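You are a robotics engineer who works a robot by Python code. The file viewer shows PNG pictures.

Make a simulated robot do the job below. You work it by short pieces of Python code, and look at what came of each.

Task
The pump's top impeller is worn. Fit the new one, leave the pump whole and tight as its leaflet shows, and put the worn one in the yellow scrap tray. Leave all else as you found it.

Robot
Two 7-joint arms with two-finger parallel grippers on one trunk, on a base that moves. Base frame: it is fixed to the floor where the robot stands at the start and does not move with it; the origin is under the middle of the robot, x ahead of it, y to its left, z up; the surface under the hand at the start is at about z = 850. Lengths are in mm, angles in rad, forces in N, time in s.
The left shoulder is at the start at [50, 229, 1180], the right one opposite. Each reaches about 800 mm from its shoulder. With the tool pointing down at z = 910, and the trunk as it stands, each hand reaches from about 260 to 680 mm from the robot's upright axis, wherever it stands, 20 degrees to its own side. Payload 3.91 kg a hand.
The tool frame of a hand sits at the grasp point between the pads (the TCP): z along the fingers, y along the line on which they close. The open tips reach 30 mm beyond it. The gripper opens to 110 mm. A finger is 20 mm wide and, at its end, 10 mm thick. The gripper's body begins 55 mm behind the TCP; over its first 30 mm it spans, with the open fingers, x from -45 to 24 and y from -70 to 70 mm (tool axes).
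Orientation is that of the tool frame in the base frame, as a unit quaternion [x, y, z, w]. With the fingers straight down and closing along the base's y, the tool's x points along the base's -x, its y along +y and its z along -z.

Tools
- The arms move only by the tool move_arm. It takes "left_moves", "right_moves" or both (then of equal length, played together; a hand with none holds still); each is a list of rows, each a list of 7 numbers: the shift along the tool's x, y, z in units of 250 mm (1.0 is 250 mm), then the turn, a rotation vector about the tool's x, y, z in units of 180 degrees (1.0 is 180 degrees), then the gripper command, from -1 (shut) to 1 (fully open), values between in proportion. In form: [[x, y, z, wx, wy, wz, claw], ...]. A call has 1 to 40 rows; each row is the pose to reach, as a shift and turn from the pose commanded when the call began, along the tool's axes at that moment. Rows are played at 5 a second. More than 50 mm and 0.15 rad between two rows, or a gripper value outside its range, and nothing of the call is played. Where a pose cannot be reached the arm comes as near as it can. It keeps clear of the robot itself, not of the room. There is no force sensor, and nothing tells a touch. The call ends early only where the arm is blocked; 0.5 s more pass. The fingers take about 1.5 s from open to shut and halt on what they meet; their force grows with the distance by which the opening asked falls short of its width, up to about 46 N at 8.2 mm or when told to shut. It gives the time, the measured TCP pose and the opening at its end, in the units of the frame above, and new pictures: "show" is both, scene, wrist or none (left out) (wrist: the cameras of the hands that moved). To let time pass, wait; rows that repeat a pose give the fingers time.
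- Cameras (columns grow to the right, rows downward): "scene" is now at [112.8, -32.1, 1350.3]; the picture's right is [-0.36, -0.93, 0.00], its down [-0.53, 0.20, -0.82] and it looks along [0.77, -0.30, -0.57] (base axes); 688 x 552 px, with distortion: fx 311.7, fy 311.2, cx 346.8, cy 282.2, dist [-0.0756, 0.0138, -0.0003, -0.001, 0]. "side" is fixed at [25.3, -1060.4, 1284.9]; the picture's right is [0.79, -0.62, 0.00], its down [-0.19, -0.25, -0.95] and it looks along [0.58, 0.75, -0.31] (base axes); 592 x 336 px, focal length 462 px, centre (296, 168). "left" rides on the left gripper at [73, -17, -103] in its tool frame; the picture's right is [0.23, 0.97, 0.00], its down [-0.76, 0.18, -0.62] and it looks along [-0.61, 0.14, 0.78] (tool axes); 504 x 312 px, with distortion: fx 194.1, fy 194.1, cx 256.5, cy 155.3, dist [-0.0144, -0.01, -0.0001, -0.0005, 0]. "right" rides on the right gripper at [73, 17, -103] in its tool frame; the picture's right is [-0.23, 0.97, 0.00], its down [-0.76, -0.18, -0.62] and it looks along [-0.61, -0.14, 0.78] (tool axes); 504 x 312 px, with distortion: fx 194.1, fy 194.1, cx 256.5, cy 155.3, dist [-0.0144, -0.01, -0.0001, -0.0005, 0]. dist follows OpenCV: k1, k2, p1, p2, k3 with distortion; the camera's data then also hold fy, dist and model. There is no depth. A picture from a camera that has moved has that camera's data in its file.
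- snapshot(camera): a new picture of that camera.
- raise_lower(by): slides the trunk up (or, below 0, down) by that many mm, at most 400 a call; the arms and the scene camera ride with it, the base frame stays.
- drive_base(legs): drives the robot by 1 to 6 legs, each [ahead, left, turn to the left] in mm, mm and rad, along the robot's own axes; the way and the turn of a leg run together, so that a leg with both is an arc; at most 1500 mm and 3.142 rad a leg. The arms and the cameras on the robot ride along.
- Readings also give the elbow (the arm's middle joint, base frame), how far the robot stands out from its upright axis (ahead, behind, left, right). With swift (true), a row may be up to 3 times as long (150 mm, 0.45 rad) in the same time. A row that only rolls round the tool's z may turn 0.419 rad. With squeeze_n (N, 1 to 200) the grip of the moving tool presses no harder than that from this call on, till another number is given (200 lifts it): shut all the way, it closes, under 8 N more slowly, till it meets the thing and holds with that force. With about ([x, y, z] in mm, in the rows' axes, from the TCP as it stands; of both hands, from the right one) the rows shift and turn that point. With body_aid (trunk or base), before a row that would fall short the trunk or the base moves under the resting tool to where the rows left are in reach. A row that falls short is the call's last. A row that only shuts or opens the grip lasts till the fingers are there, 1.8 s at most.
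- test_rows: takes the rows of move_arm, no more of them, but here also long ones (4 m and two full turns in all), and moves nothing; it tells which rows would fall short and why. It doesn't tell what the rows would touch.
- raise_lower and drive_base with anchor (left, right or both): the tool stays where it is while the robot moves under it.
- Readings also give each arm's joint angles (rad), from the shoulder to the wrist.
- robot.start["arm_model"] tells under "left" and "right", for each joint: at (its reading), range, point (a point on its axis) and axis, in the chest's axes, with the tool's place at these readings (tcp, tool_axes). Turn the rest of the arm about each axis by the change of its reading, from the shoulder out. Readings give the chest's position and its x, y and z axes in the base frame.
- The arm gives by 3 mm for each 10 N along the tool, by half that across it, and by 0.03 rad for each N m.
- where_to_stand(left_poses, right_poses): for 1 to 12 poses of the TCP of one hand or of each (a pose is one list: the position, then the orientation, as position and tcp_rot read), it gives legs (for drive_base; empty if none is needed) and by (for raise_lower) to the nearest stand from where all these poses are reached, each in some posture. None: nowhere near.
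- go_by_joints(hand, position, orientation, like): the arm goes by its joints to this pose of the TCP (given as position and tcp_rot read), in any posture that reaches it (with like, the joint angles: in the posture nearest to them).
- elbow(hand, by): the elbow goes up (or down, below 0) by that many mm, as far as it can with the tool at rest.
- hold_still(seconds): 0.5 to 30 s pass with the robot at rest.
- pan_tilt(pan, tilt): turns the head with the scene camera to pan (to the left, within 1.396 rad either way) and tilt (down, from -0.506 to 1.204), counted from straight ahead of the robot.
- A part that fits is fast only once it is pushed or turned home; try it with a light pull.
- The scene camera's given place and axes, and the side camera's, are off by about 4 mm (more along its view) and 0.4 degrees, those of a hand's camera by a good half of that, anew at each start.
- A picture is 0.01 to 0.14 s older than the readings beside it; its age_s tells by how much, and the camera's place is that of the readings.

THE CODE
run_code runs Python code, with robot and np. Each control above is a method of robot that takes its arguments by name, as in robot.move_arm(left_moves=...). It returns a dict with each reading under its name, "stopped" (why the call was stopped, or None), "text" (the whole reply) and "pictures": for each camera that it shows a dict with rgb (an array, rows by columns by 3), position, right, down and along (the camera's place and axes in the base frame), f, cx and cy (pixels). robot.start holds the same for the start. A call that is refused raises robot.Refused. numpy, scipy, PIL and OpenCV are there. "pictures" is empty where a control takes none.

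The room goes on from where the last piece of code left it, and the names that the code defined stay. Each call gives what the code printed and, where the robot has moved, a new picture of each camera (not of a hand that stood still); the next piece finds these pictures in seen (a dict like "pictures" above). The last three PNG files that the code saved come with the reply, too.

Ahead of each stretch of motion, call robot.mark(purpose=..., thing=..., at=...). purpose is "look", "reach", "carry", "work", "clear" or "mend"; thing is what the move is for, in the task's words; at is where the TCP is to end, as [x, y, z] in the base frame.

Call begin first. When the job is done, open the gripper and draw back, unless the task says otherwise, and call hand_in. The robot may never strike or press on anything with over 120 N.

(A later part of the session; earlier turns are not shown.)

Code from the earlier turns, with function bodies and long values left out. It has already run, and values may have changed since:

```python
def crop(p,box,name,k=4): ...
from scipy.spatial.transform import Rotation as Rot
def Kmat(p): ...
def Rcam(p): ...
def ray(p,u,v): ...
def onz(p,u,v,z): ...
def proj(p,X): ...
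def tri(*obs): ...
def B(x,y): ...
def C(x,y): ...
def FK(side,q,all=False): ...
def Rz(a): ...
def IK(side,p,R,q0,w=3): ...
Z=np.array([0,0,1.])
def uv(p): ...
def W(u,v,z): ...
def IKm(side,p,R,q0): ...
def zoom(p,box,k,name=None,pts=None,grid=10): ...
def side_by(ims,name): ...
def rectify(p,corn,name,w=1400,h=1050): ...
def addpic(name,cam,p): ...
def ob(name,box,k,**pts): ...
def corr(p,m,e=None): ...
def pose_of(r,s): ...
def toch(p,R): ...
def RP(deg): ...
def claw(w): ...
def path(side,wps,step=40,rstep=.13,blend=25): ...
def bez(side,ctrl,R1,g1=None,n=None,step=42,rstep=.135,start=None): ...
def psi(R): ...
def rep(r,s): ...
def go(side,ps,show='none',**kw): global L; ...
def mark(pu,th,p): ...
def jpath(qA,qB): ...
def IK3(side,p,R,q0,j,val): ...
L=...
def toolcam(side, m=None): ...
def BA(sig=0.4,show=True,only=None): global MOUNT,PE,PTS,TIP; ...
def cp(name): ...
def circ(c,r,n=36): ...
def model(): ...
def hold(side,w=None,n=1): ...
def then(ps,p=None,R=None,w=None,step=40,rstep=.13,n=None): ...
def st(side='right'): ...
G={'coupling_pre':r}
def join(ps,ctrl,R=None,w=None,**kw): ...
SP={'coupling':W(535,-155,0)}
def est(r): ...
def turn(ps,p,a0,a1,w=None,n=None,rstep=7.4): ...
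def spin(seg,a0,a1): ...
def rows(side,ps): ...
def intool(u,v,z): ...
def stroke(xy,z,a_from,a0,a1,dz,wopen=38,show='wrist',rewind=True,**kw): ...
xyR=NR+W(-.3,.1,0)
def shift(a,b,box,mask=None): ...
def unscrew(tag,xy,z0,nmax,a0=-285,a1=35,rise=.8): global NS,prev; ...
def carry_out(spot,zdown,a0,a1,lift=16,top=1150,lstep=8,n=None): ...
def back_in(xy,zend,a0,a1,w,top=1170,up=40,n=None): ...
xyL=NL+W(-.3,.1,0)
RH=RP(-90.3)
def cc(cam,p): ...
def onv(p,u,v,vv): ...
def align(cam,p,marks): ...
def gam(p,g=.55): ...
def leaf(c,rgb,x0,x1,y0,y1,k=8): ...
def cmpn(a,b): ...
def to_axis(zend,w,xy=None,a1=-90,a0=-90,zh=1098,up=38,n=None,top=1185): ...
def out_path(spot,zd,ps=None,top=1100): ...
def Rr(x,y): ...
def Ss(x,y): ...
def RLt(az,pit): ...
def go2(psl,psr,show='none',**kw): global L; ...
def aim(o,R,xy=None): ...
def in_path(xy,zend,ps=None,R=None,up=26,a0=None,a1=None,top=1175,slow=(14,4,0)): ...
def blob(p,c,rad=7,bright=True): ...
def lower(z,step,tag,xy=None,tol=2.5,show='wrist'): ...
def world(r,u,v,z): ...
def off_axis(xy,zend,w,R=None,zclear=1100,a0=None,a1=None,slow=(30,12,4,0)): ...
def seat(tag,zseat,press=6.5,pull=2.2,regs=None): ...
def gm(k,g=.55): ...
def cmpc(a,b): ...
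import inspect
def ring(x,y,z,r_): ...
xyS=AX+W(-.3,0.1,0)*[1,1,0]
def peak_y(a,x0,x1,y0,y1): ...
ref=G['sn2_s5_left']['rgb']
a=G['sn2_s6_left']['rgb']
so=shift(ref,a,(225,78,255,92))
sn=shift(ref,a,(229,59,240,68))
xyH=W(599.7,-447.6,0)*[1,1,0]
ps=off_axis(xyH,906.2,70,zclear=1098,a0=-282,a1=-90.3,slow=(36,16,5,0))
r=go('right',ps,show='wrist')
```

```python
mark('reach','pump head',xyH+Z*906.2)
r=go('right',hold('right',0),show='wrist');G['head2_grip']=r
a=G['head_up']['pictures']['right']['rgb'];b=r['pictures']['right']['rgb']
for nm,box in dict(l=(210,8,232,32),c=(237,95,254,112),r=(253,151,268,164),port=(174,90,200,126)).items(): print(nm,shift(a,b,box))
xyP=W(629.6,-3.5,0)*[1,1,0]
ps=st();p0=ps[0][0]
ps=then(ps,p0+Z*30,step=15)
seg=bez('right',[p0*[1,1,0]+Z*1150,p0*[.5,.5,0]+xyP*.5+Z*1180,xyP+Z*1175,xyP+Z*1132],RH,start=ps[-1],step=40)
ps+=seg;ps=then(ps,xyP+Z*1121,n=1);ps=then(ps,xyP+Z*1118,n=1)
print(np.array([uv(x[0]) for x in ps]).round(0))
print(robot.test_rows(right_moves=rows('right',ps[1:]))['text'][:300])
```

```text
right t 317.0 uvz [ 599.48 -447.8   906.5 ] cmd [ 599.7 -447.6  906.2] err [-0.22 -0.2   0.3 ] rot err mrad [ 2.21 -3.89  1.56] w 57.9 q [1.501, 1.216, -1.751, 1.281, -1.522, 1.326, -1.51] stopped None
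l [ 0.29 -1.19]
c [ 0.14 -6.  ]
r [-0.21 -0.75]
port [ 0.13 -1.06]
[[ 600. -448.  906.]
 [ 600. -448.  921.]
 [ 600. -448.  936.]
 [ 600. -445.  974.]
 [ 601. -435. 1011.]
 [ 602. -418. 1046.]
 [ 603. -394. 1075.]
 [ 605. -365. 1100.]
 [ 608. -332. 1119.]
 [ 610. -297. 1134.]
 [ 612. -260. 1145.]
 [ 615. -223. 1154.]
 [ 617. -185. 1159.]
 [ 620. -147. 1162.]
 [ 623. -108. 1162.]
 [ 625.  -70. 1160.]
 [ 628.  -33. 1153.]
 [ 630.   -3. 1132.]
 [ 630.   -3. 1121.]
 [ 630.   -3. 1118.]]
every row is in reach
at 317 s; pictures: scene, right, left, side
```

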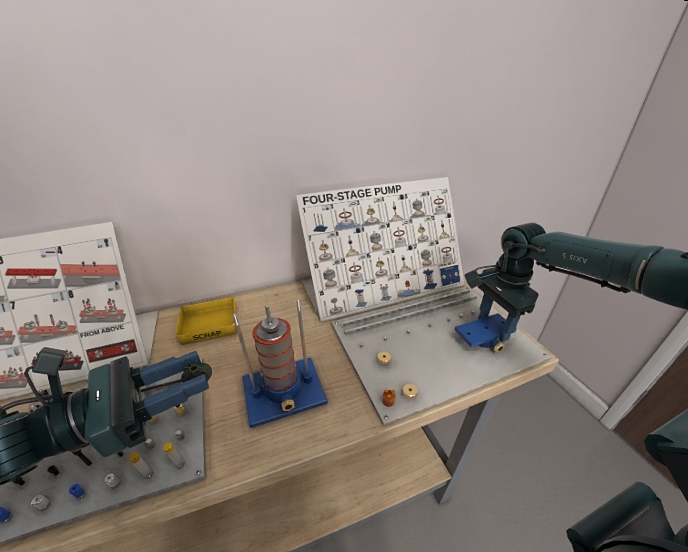

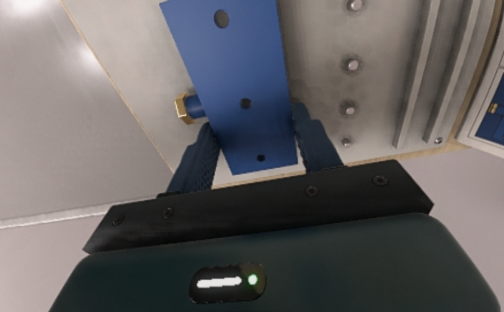

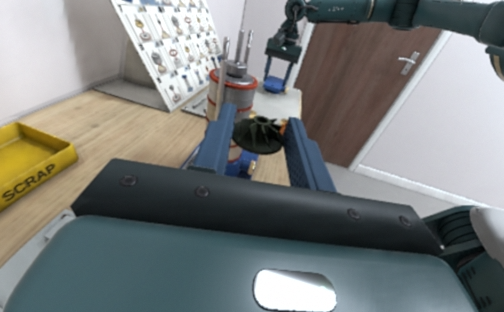

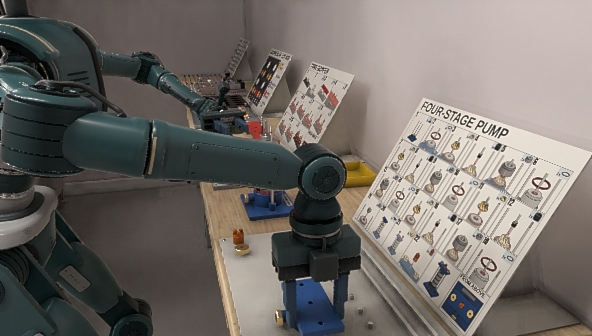

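```python
mark('carry','pump head',xyP+Z*1118)
r=go('right',ps[1:],show='wrist');G['head2_hover']=r
print(uv(est(r)[0]),r['left_grip_width'],(Rot.from_matrix(RH.T@est(r)[1]).as_rotvec()*1000).round(1))
lp=robot.snapshot(camera='left')['pictures']['left'];G['head2_hover_left']=lp
b=r['pictures']['right']['rgb']
for nm,box in dict(l=(210,8,232,32),r=(253,151,268,164),port=(174,90,200,126)).items(): print(nm,shift(a,b,box))
side_by([zoom(gm(k),(170,0,340,200),4) for k in('head_up','head2_hover')],'c.png')
zoom(gam(lp),(180,0,300,100),8,'d.png')
```

```text
right t 322.0 uvz [ 630.98   -2.05 1118.  ] cmd [ 629.6   -3.5 1118. ] err [1.38 1.45 0.  ] rot err mrad [-3.89 -2.21  1.56] w 57.9 q [1.854, 0.361, -1.573, 1.412, -1.326, 1.709, -0.503] stopped None
[ 630.83   -2.5  1118.2 ] 38.5 [-1.4 -3.1 -1.1]
l [ 0.1  -1.15]
r [-0.14 -0.27]
port [-0.32 -0.62]
at 322 s; pictures: scene, right, left, side, c.png, d.png
```

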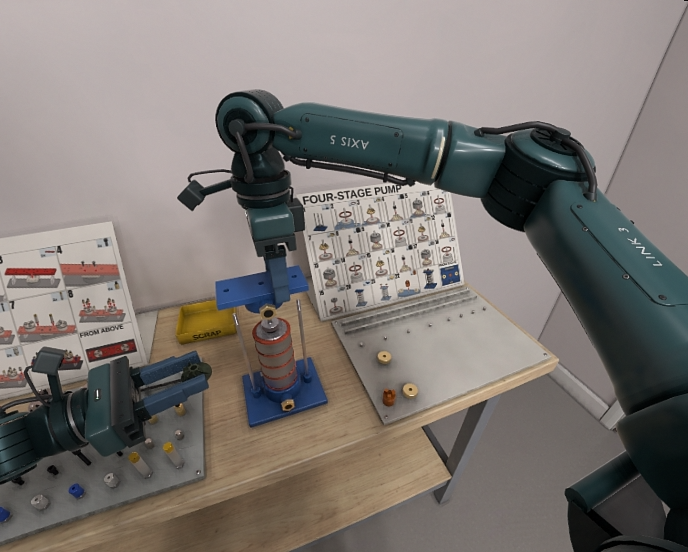

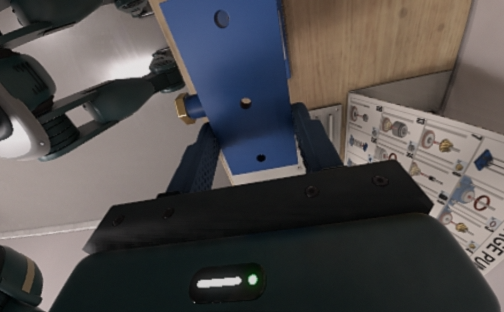

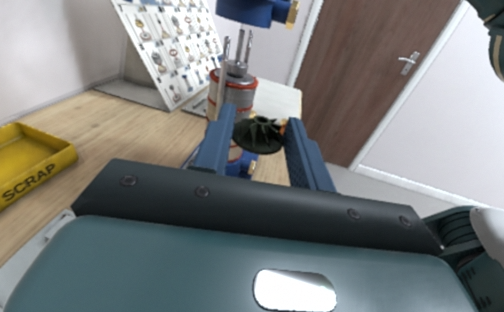

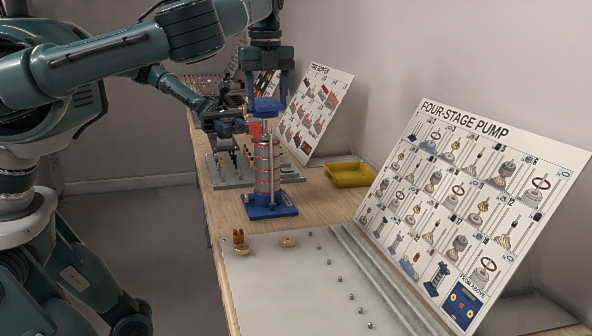

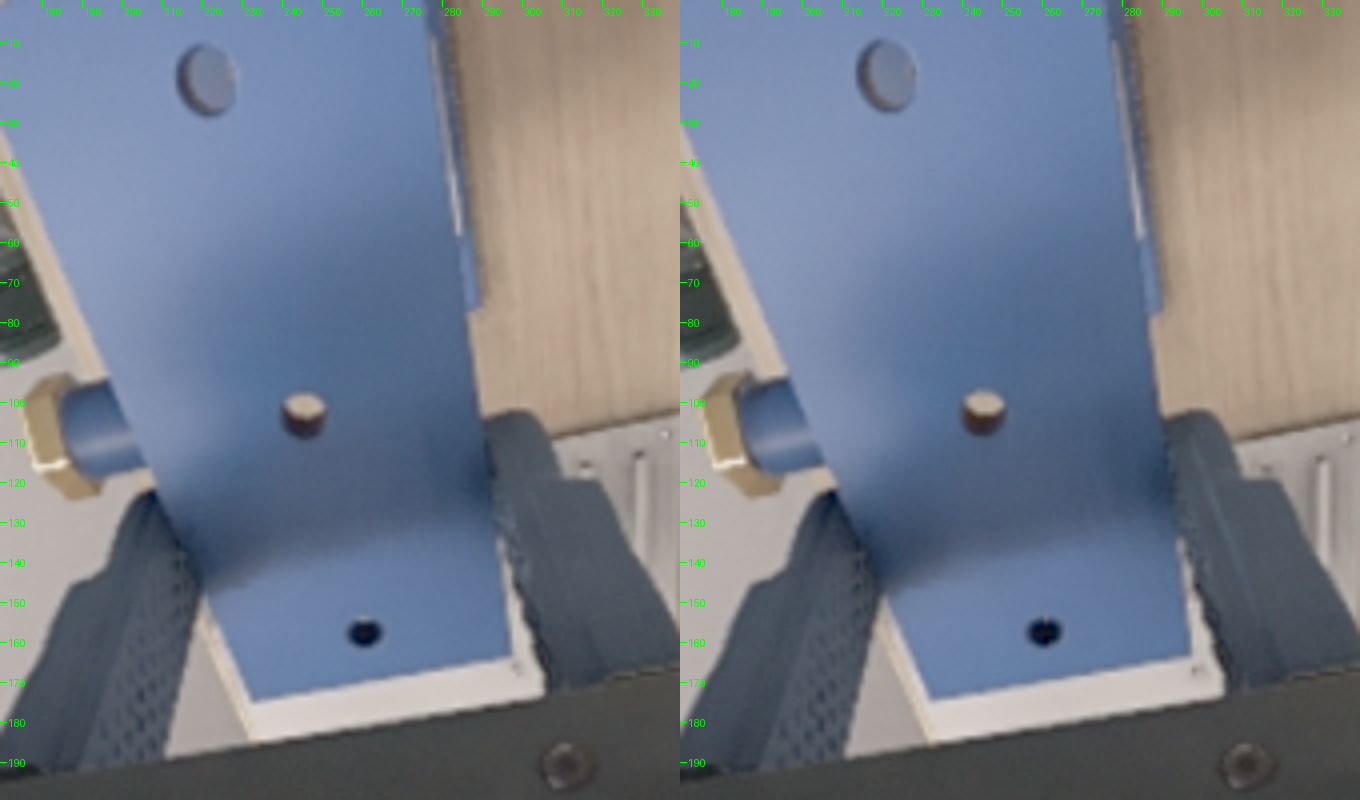

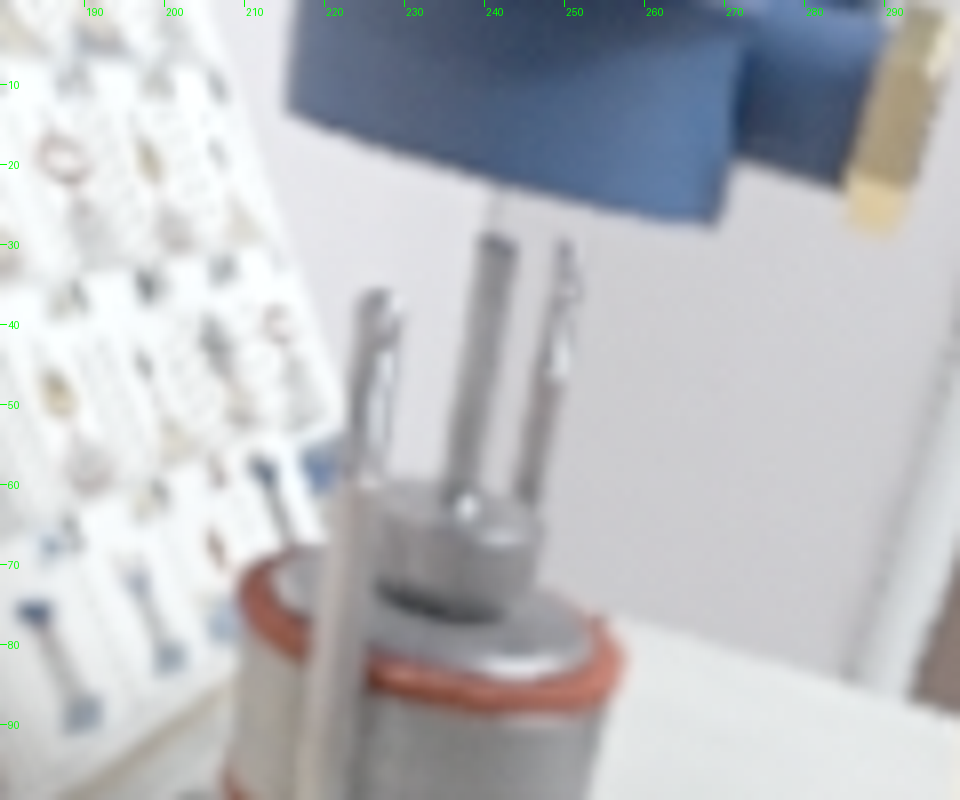

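```python
xyP=W(629.5,-4.1,0)*[1,1,0]
mark('carry','pump head',xyP+Z*1091)
lower(1091,7,'head2_in1',xy=xyP)
r=L;print((Rot.from_matrix(RH.T@est(r)[1]).as_rotvec()*1000).round(1))
pe,Re=est(r)
hz=17.6
holes=[intool(220.8,18.4,hz),intool(245.4,102.8,hz),intool(260.4,157.2,hz)]
for h in holes: print(h.round(2),uv(pe+Re@h).round(2))
print({k:uv(v).round(2) for k,v in PTS.items()})
for k in ['head_grip','head_pull']:
    p_,R_=est(G[k]);print(k,[uv(p_+R_@intool(u,v,hz)).round(1) for u,v in[(220.7,19.5),(245.5,103.5),(260.5,157.5)]])
lp=robot.snapshot(camera='left')['pictures']['left']
side_by([zoom(gm('head2_in1'),(170,0,340,200),4),zoom(gam(lp),(190,0,290,100),8)],'c.png')
```

```text
right t 323.2 uvz [ 627.48   -2.75 1089.7 ] cmd [ 629.5   -4.1 1091. ] err [-2.02  1.35 -1.3 ] rot err mrad [-2.78 -0.55  1.56] w 57.9 q [1.812, 0.377, -1.593, 1.454, -1.36, 1.663, -0.485] stopped None
est [ 628.34   -2.74 1090.53] left w 38.5
[-1.9 -2.5 -0.4]
[70.53 -0.68 17.6 ] [ 628.03   67.75 1072.75]
[22.41 -0.25 17.6 ] [ 628.23   19.63 1072.87]
[-25.87  -0.46  17.6 ] [ 627.79  -28.65 1072.99]
{'bBL': array([683.36,  86.96, 865.11]), 'bBR': array([684.78, -50.78, 862.7 ]), 'bFL': array([575.4 ,  86.85, 863.62]), 'bFR': array([575.69, -50.39, 862.14]), 'cFL': array([ 500.18, -126.49,  857.76]), 'g1': array([ 679.12, -161.18,  864.33]), 'g2': array([ 678.87, -219.17,  864.18]), 'hBL': array([ 659.43,   80.3 , 1041.05]), 'hBR': array([ 658.22,  -43.06, 1042.35]), 'hFL': array([ 601.21,   80.14, 1041.41]), 'hFR': array([ 601.05,  -42.97, 1041.8 ]), 'imp': array([ 591.44, -239.96,  876.39]), 'nL': array([ 630.11,   66.24, 1056.5 ]), 'nR': array([ 629.82,  -29.29, 1056.57]), 'pB': array([575.17,  18.29, 881.88]), 'pT': array([ 578.66,   18.81, 1028.76]), 'sBL': array([ 770.22, -135.76,  859.33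]), 'sFL': array([ 508.22, -135.02,  858.85]), 'sFR': array([ 509.97, -520.91,  853.95]), 'sh': array([ 630.12,   18.32, 1060.82])}
head_grip [array([ 629.9,   66.4, 1040.9]), array([ 630.1,   18.2, 1041. ]), array([ 629.6,  -29.9, 1041.2])]
head_pull [array([ 629.4,   67. , 1052. ]), array([ 629.7,   18.8, 1052.2]), array([ 629.3,  -29.3, 1052.3])]
at 323 s; pictures: scene, right, side, c.png
```

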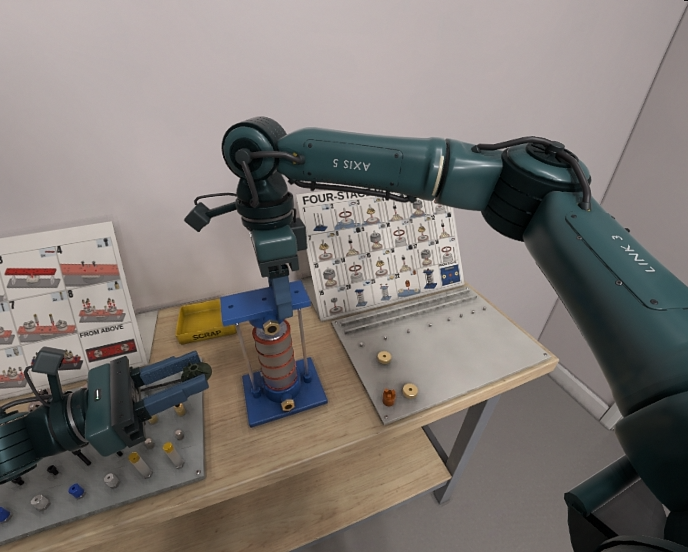

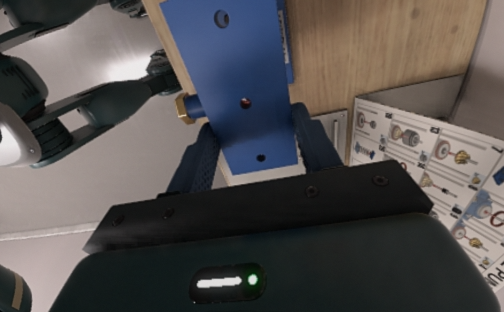

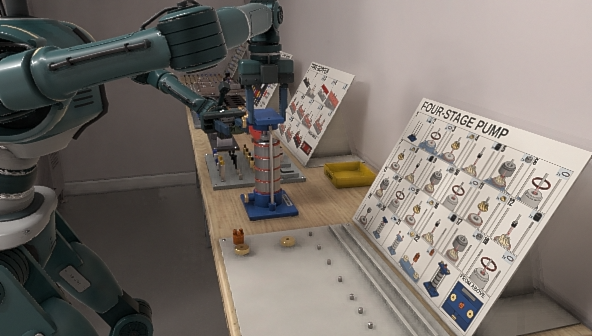

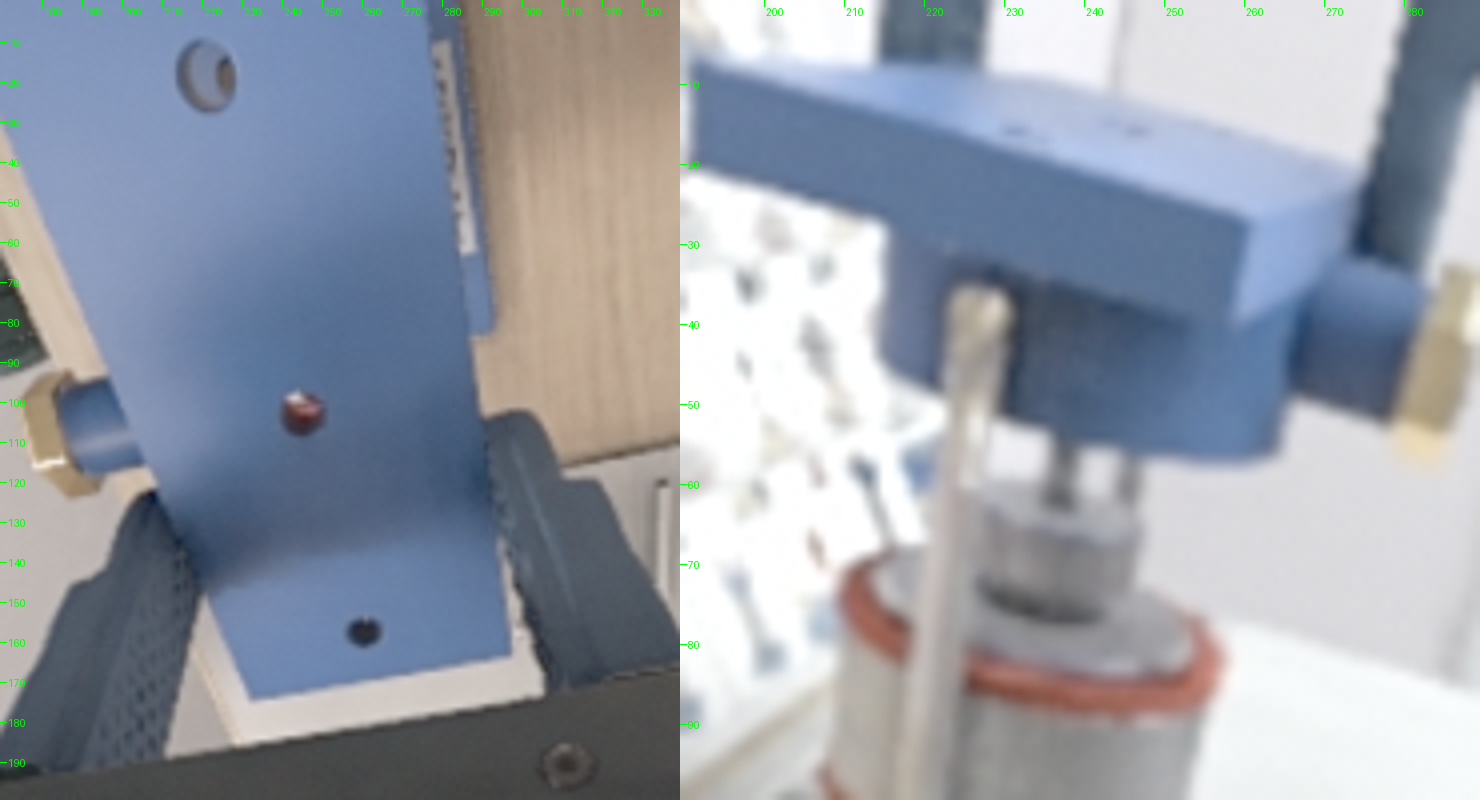

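```python
xyP=W(630.7,-5.0,0)*[1,1,0]
mark('carry','pump head',xyP+Z*1085)
ps=then(st(),xyP+Z*1090.5,n=1);ps=then(ps,xyP+Z*1085,n=2)
r=go('right',ps[1:],show='wrist');G['head2_in2']=r
def hh(r):
    pe,Re=est(r);print('est',uv(pe).round(2),(Rot.from_matrix(RH.T@Re).as_rotvec()*1000).round(1),r['left_grip_width'])
    for h in holes: print(uv(pe+Re@h).round(2))
    b=r['pictures']['right']['rgb'];a=G['head2_hover']['pictures']['right']['rgb']
    for nm,box in dict(end=(228,155,300,180),port=(174,90,200,126)).items(): print(nm,shift(a,b,box).round(2))
hh(r)
lp=robot.snapshot(camera='left')['pictures']['left']
side_by([zoom(gm('head2_in2'),(170,0,340,200),4),zoom(gam(lp),(190,0,290,100),8)],'c.png')
```

```text
right t 324.2 uvz [ 630.53   -3.32 1084.6 ] cmd [ 630.7   -5.  1085. ] err [-0.17  1.68 -0.4 ] rot err mrad [-3.89 -2.21  1.56] w 57.9 q [1.803, 0.38, -1.597, 1.452, -1.367, 1.656, -0.49] stopped None
est [ 630.22   -4.15 1085.24] [-2.3 -3.1  0. ] 38.5
[ 629.95   66.33 1067.43]
[ 630.14   18.21 1067.57]
[ 629.67  -30.07 1067.72]
end [ 0.01 -0.03]
port [0.01 0.09]
at 324 s; pictures: scene, right, side, c.png
```

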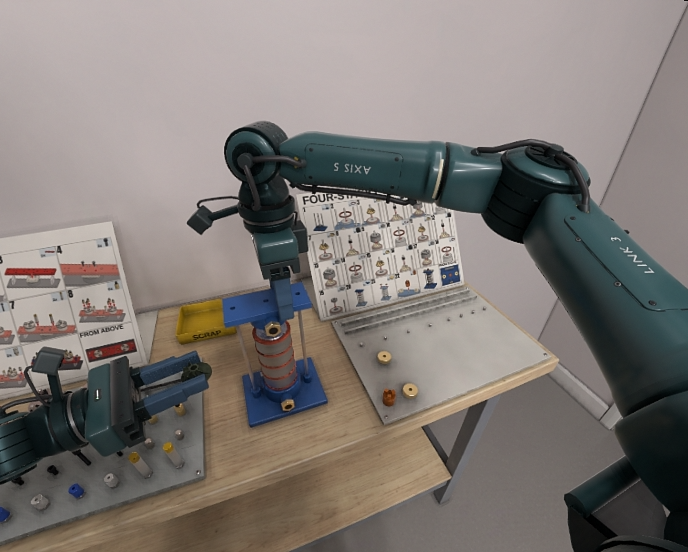

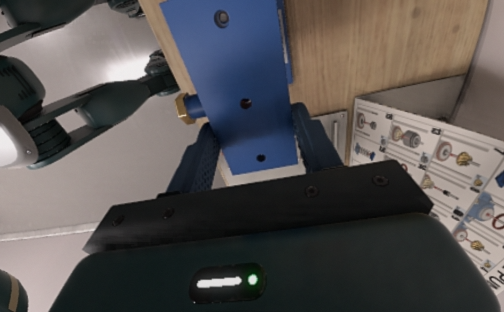

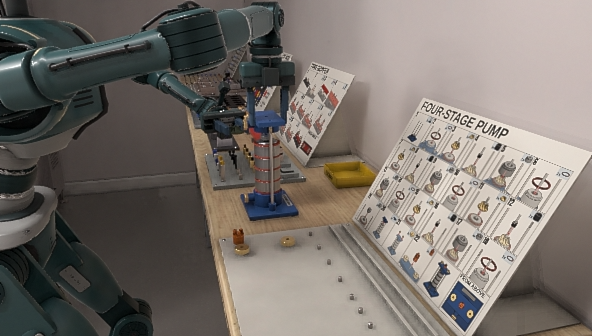

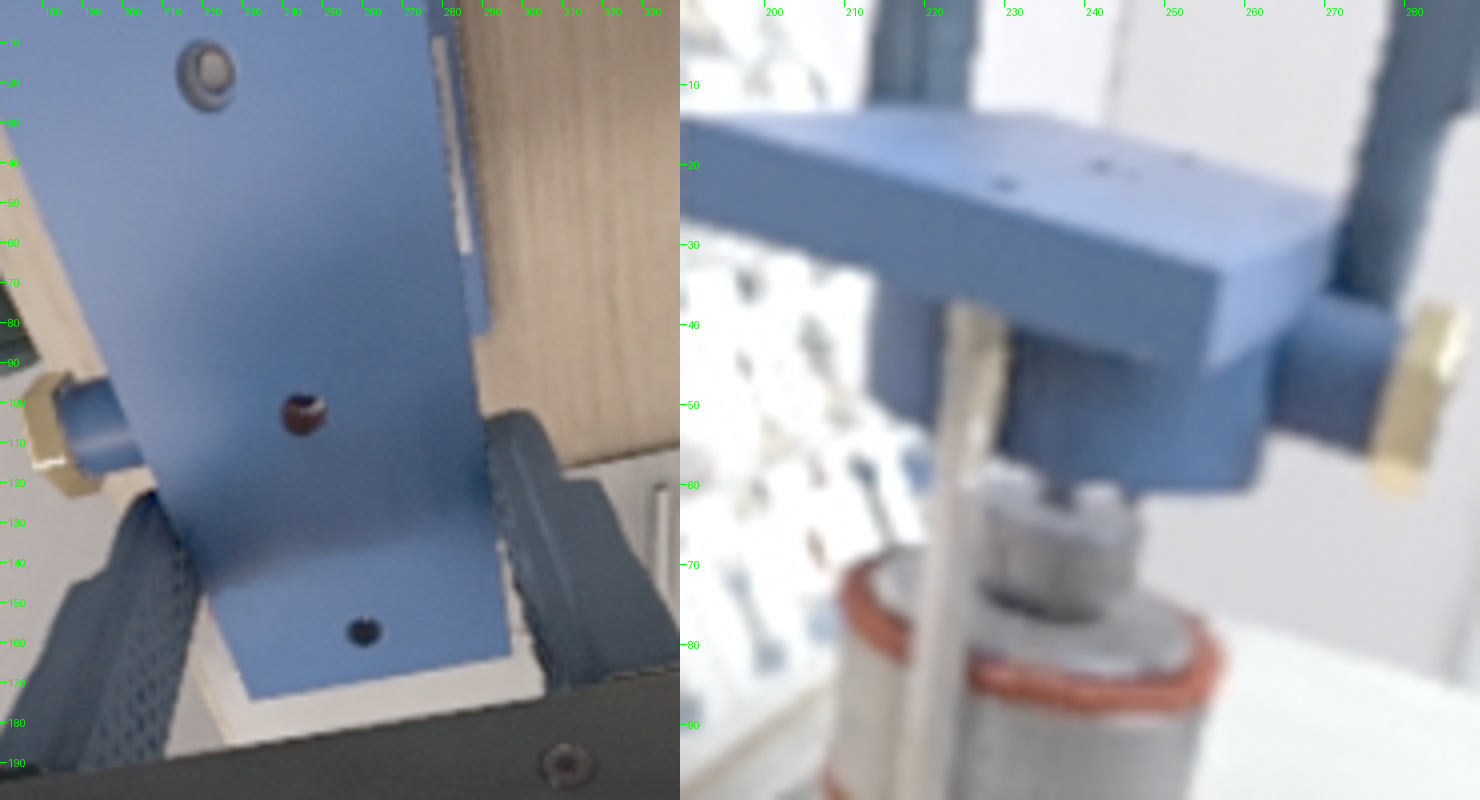

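```python
xyP=W(630.3,-4.7,0)*[1,1,0]
mark('carry','pump head',xyP+Z*1064)
ok=lower(1077,3,'head2_in3',xy=xyP);hh(L)
if ok:
    xyP=W(630.0,-4.4,0)*[1,1,0]
    lower(1064,4.4,'head2_in4',xy=xyP);hh(L)
lp=robot.snapshot(camera='left')['pictures']['left'];G['head2_in4_left']=lp
side_by([zoom(gam(L['pictures']['right']) if 'right' in L['pictures'] else gm('head2_in4'),(170,0,340,200),4),zoom(gam(lp),(190,15,290,115),8)],'c.png')
```

```text
right t 325.1 uvz [ 628.63   -4.22 1076.5 ] cmd [ 630.3   -4.7 1077. ] err [-1.67  0.48 -0.5 ] rot err mrad [-3.89 -2.21  1.56] w 57.9 q [1.789, 0.382, -1.604, 1.466, -1.379, 1.642, -0.483] stopped None
est [ 629.23   -4.11 1077.36] left w 38.5
est [ 629.23   -4.11 1077.36] [-2.1 -3.5 -0.6] 38.5
[ 628.92   66.36 1059.51]
[ 629.13   18.24 1059.68]
[ 628.68  -30.04 1059.85]
end [ 0.08 -0.  ]
port [0.04 0.12]
right t 326.0 uvz [ 629.89   -4.89 1063.5 ] cmd [ 630.    -4.4 1064. ] err [-0.11 -0.49 -0.5 ] rot err mrad [-3.89 -2.21  1.56] w 57.9 q [1.768, 0.387, -1.614, 1.477, -1.395, 1.621, -0.48] stopped None
est [ 629.31   -5.03 1064.01] left w 38.5
est [ 629.31   -5.03 1064.01] [-1.5 -3.4 -0.3] 38.5
[ 629.     65.44 1046.17]
[ 629.2    17.32 1046.34]
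[ 628.74  -30.96 1046.5 ]
end [ 0.06 -0.  ]
port [0.01 0.14]
at 326 s; pictures: scene, right, side, c.png
```

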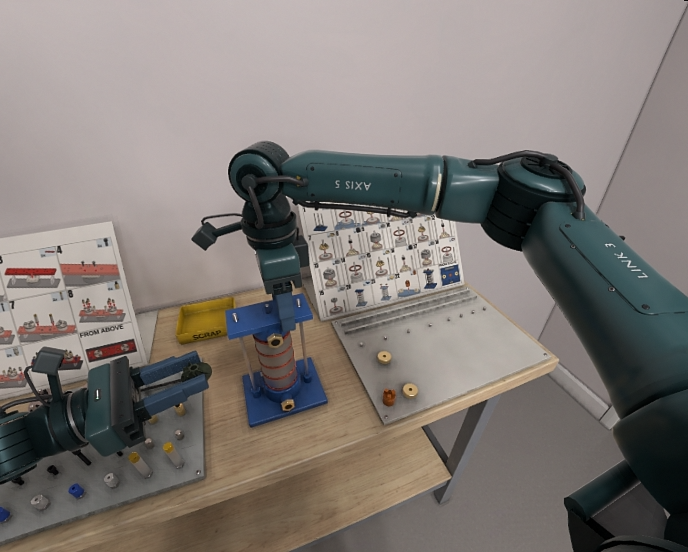

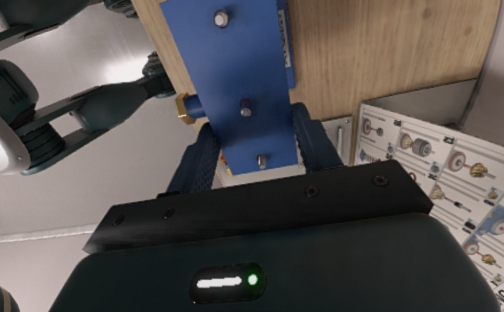

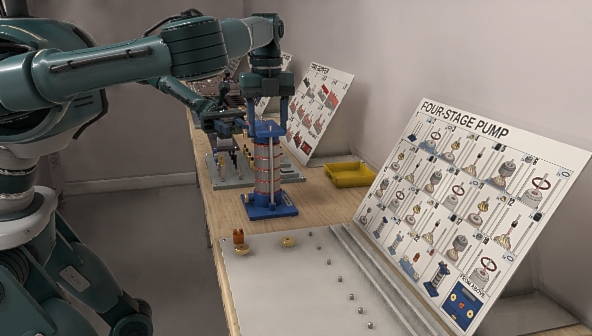

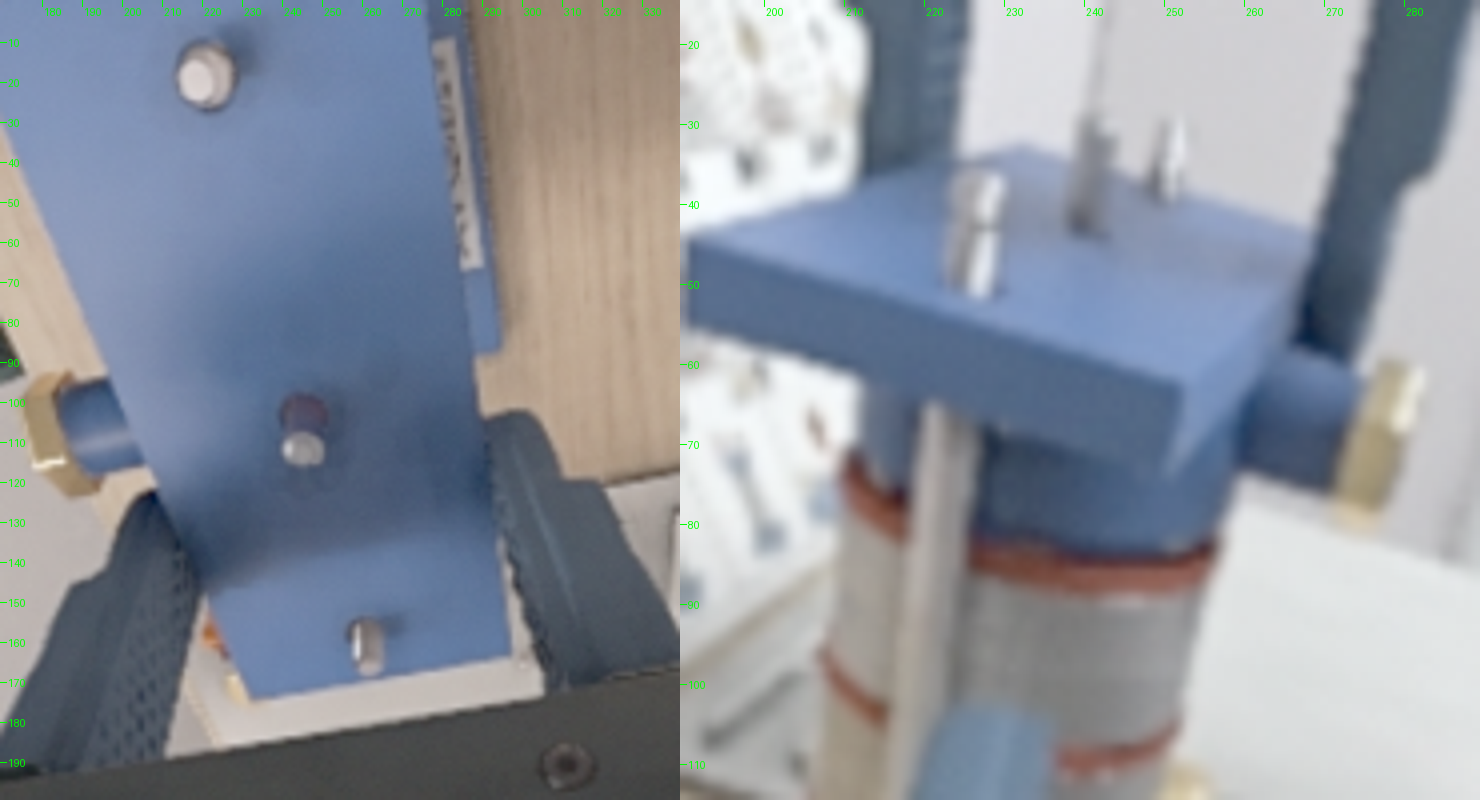

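```python
xyP=W(630.1,-4.0,0)*[1,1,0]
mark('work','pump head',xyP+Z*1058.9)
lower(1051.5,2.6,'head2_press',xy=xyP);hh(L)
lp=robot.snapshot(camera='left')['pictures']['left'];G['head2_press_left']=lp
side_by([zoom(gm('head_grip'),(190,0,310,200),4),zoom(gm('head2_press'),(190,0,310,200),4),zoom(gam(lp),(190,15,290,115),6)],'c.png')
```

```text
right t 327.3 uvz [ 629.47   -4.41 1057.5 ] cmd [ 630.1   -4.  1051.5] err [-0.63 -0.41  6.  ] rot err mrad [ 2.21 -3.89  1.56] w 57.9 q [1.756, 0.387, -1.616, 1.477, -1.403, 1.609, -0.482] stopped None
est [ 629.61   -4.34 1057.8 ] left w 38.5
est [ 629.61   -4.34 1057.8 ] [-2.8  2.1 -0.9] 38.5
[ 629.28   66.23 1040.35]
[ 629.5    18.11 1040.25]
[ 629.08  -30.17 1040.15]
end [0.02 0.  ]
port [-0.01  0.14]
at 327 s; pictures: scene, right, left, side, c.png
```

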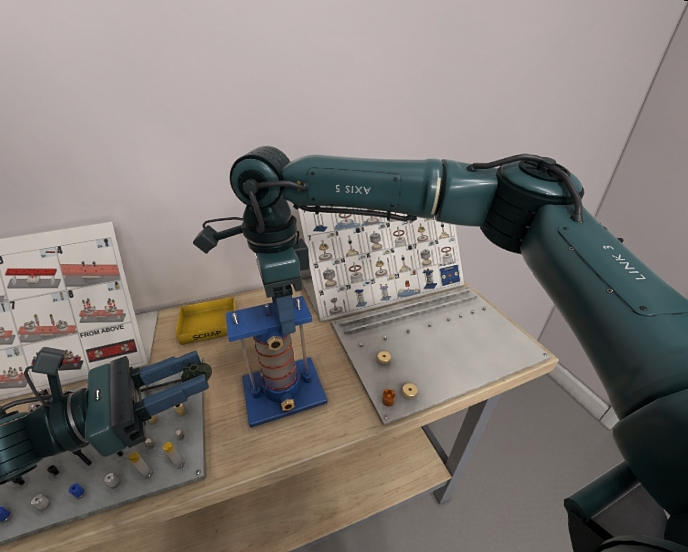

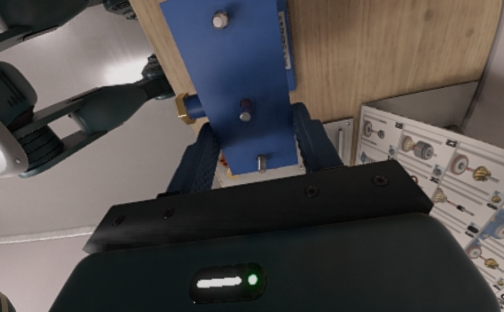

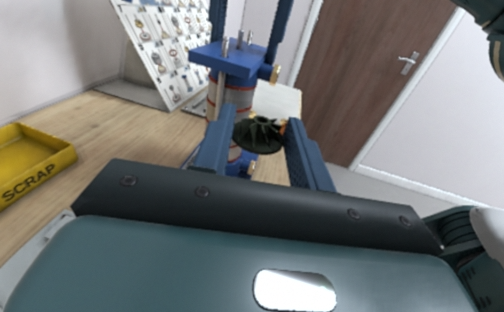

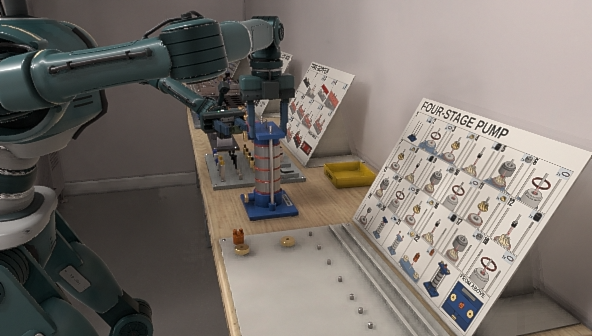

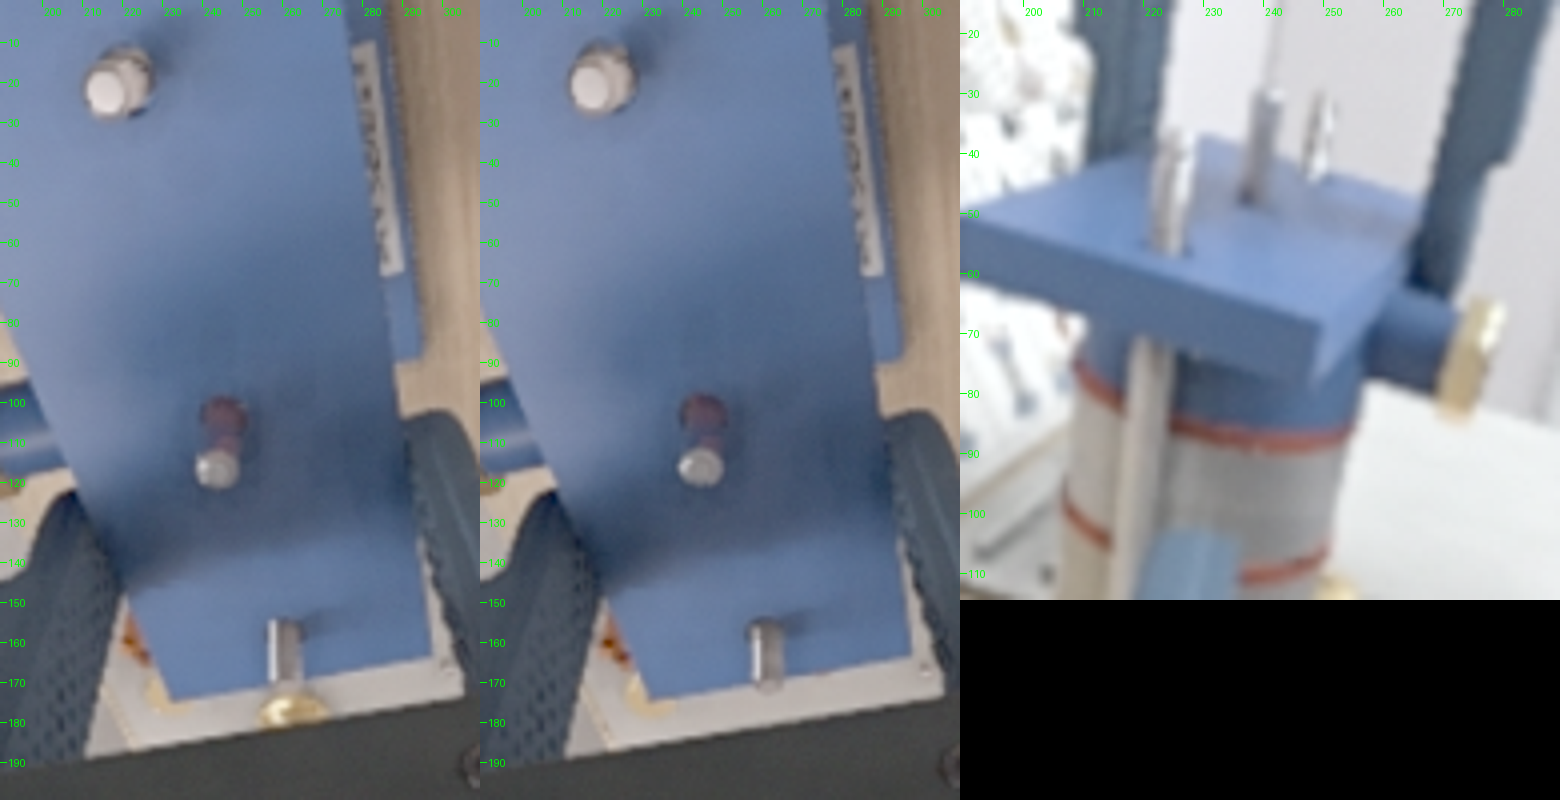

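```python
mark('work','pump head',xyP+Z*1058.9)
lower(1059.6,2.8,'head2_try',xy=xyP);hh(L)
a=G['head2_press']['pictures']['right']['rgb'];b=G['head2_try']['pictures']['right']['rgb']
for nm,box in dict(tip=(238,110,252,124),rodL=(210,10,230,31),rodR=(255,163,267,174)).items(): print(nm,shift(a,b,box).round(2))
lp=robot.snapshot(camera='left')['pictures']['left'];G['head2_try_left']=lp
print('left cam head',shift(G['head2_press_left']['rgb'],lp['rgb'],(192,46,218,66)),'casing',shift(G['head2_press_left']['rgb'],lp['rgb'],(204,92,222,110)))
side_by([zoom(gm('head2_press'),(190,0,310,200),4),zoom(gm('head2_try'),(190,0,310,200),4),zoom(gam(lp),(190,15,290,115),6)],'c.png')
```

```text
right t 328.2 uvz [ 629.74   -5.06 1059.2 ] cmd [ 630.1   -4.  1059.6] err [-0.36 -1.06 -0.4 ] rot err mrad [-2.78 -0.55  1.56] w 57.9 q [1.759, 0.389, -1.616, 1.48, -1.401, 1.613, -0.48] stopped None
est [ 629.51   -4.39 1059.26] left w 38.5
est [ 629.51   -4.39 1059.26] [-1.6 -2.  -0.5] 38.5
[ 629.2    66.11 1041.52]
[ 629.4    17.99 1041.61]
[ 628.95  -30.29 1041.71]
end [-0.02 -0.  ]
port [0.   0.12]
tip [ 0.37 -0.24]
rodL [ 0.38 -0.1 ]
rodR [ 0.1  -0.38]
left cam head [ 0.73 -0.65] casing [0.95 0.  ]
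at 328 s; pictures: scene, left, side, c.png
```

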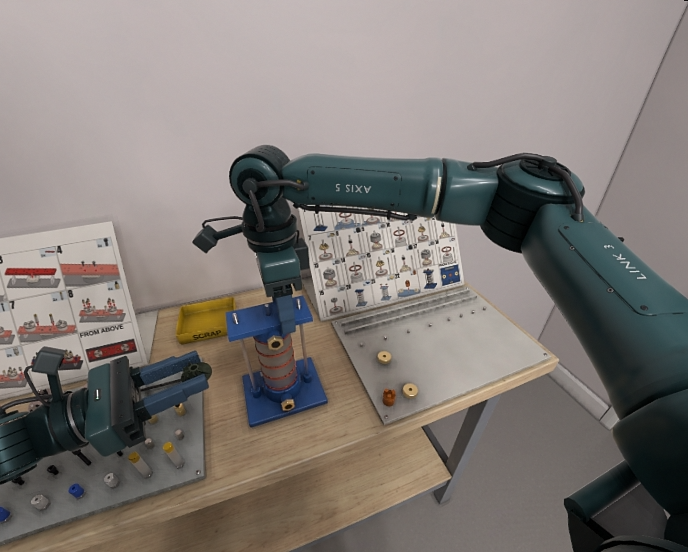

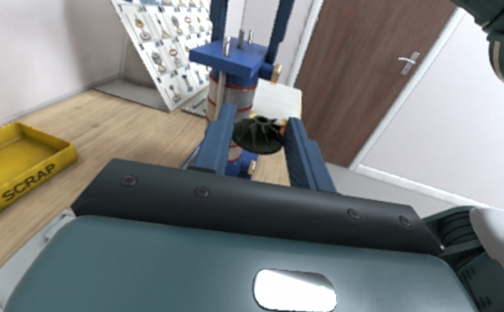

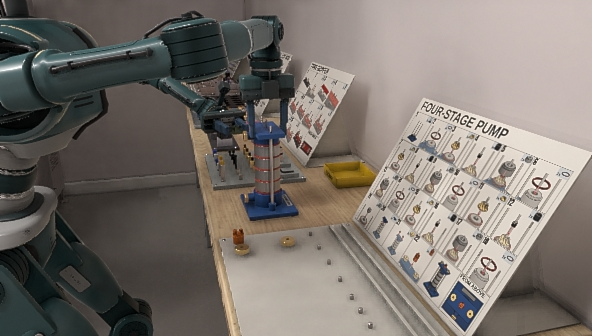

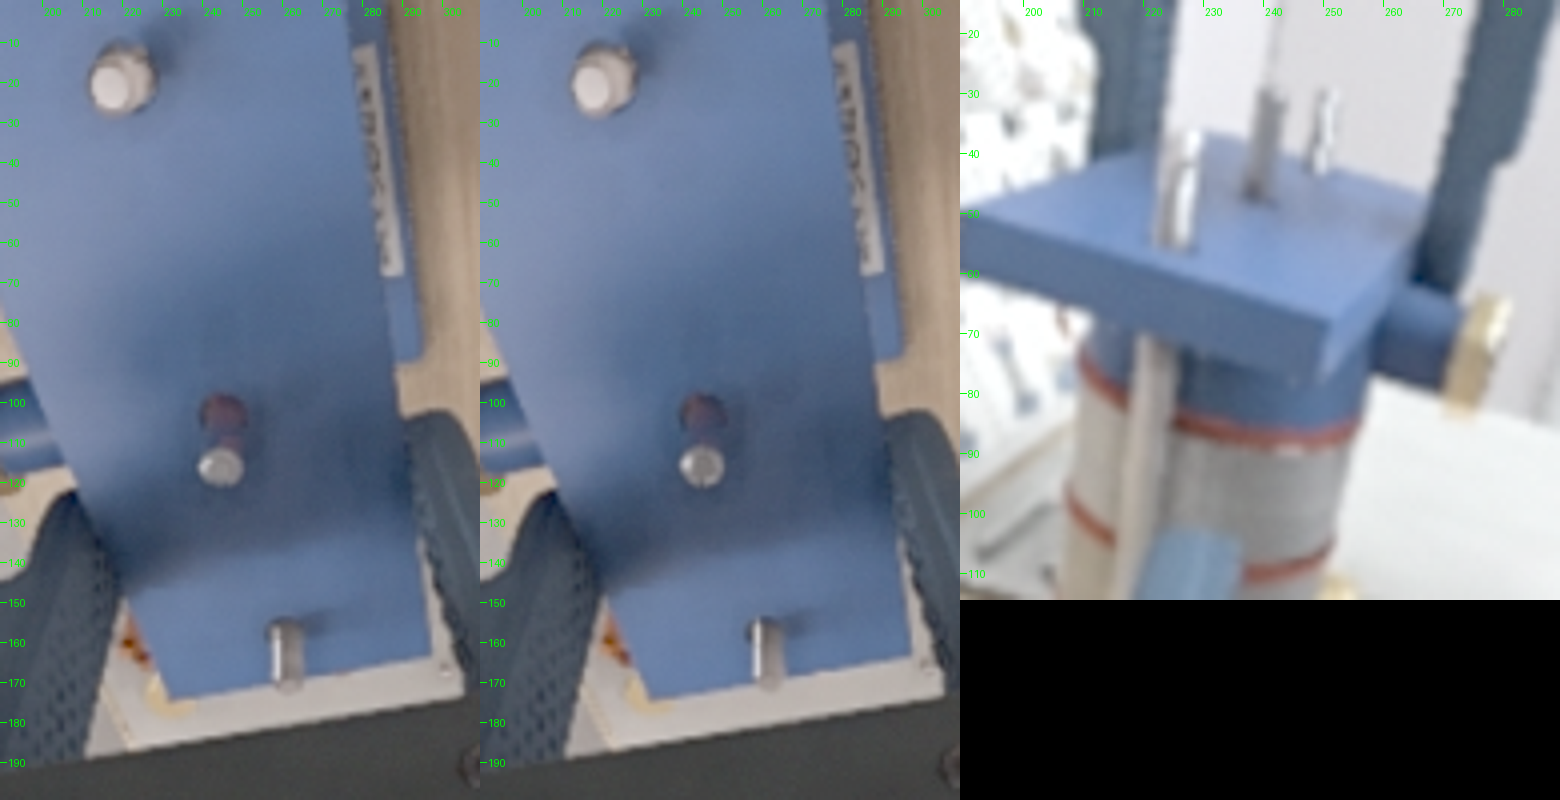

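```python
a=G['head_grip']['pictures']['right']['rgb']
for k in ['head_pre','head2_in4','head2_press','head2_try']:
    b=G[k]['pictures']['right']['rgb']
    s={nm:shift(a,b,box).round(2) for nm,box in dict(tip=(238,111,251,123),hole=(238,97,253,106),rodL=(210,16,222,30),port=(174,90,200,126),label=(278,8,290,70),end=(232,165,250,177)).items()}
    print(k,s)
side_by([zoom(gm(k),(230,90,262,128),14) for k in('head_grip','head2_press','head2_try')],'c.png')
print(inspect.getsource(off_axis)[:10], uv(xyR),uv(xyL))
for k in ['nR_pre','nR_t1','nR_t2','nR_p1','nR_s2','nR_s3','nR_s4','nR_s5','nR_down','nR_rel','nL_pre','nL_s1','nL_s2','nL_s3','nL_s4','nL_s5','nL_down','nL_rel','coupling_pre','coupling_grip','coupling_down','coupling_rel']:
    try:
        pe,Re=est(G[k]);print(k,uv(pe).round(1),G[k]['right_grip_width'],round(np.degrees(np.arctan2(*(Re@RP(0).T)[[1,0],0])),1))
    except Exception as e: print(k,e)
```

```text
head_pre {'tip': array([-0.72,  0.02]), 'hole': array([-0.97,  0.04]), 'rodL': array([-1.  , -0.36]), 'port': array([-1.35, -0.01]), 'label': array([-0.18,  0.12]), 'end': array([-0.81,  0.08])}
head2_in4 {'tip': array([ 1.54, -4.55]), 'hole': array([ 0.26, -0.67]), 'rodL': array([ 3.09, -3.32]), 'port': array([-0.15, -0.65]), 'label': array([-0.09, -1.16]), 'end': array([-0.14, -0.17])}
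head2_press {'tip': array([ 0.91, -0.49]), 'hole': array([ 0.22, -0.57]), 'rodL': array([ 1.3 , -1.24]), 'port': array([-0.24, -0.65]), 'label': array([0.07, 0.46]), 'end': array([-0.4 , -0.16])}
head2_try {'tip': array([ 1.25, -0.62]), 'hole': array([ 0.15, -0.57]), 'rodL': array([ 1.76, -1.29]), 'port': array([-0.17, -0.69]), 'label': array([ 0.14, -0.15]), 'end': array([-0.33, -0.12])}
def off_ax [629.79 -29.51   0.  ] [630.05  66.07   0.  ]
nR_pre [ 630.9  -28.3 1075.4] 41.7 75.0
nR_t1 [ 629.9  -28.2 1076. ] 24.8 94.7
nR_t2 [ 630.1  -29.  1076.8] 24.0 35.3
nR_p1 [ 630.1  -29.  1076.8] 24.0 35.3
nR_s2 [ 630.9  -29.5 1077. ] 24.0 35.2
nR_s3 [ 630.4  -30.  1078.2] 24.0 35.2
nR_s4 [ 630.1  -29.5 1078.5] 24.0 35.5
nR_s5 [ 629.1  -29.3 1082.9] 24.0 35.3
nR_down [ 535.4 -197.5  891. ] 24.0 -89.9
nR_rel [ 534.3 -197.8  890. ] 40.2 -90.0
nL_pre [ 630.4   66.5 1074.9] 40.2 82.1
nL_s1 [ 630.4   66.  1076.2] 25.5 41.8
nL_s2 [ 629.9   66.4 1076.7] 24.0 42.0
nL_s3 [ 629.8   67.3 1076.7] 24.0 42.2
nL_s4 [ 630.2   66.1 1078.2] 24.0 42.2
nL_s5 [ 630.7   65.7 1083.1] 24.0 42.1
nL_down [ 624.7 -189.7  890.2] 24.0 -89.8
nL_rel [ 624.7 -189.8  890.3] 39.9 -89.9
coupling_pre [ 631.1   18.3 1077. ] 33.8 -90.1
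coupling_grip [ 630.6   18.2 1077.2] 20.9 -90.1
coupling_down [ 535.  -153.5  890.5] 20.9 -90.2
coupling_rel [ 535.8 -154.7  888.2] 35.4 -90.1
at 328 s; pictures: c.png
```

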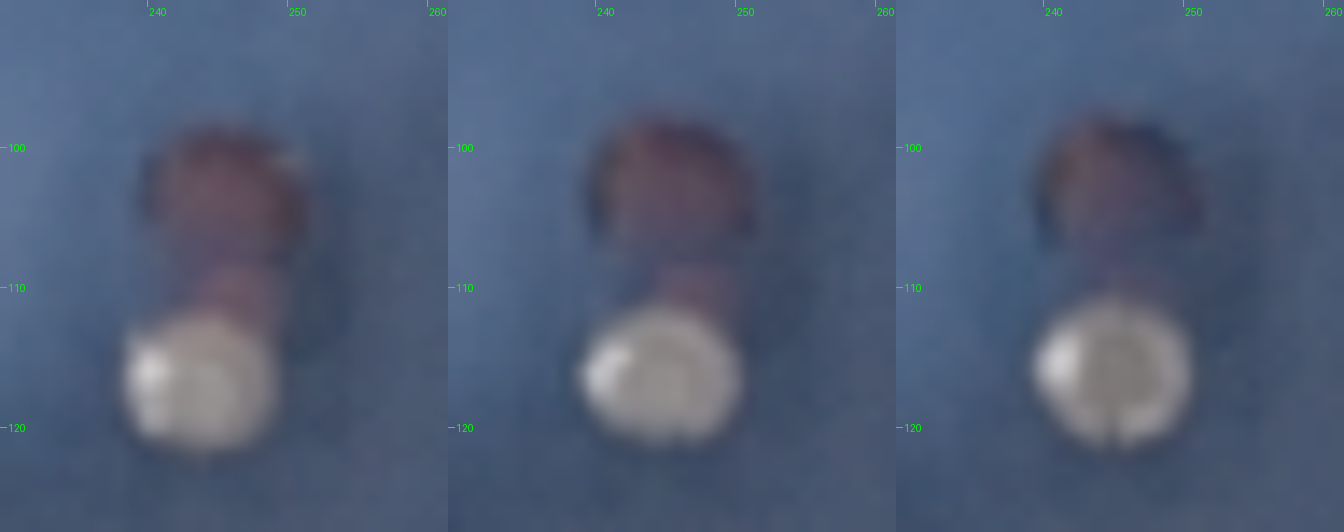

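```python
xyP=W(631.0,-3.9,0)*[1,1,0]
mark('work','pump head',xyP+Z*1058.5)
ps=then(st(),xyP+Z*1059.3,n=1);ps=then(ps,xyP+Z*1050.5,step=3);ps=then(ps,n=1)
r=go('right',ps[1:],show='wrist');G['head3_press']=r;hh(r)
def cmp_head(k):
    a=G['head_grip']['pictures']['right']['rgb'];b=G[k]['pictures']['right']['rgb']
    print(k,{nm:shift(a,b,box).round(2) for nm,box in dict(tip=(238,111,251,123),hole=(238,97,253,106),rodL=(210,16,222,30),port=(174,90,200,126),end=(232,165,250,177)).items()})
cmp_head('head3_press')
side_by([zoom(gm(k),(205,0,275,180),5) for k in('head_grip','head2_press','head3_press')],'c.png')
```

```text
right t 329.2 uvz [ 630.37   -5.01 1059.  ] cmd [ 631.    -3.9 1050.5] err [-0.63 -1.11  8.5 ] rot err mrad [ 4.98 -3.34  1.56] w 57.9 q [1.754, 0.389, -1.614, 1.478, -1.407, 1.607, -0.482] stopped None
est [ 630.14   -4.46 1058.69] [-4.3  4.8 -1.6] 38.5
[ 629.79   66.15 1041.42]
[ 630.05   18.04 1041.2 ]
[ 629.66  -30.25 1040.96]
end [0. 0.]
port [-0.    0.11]
head3_press {'tip': array([ 1.03, -0.31]), 'hole': array([ 0.23, -0.48]), 'rodL': array([ 1.54, -0.92]), 'port': array([-0.25, -0.67]), 'end': array([-0.31, -0.15])}
at 329 s; pictures: scene, left, side, c.png
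```

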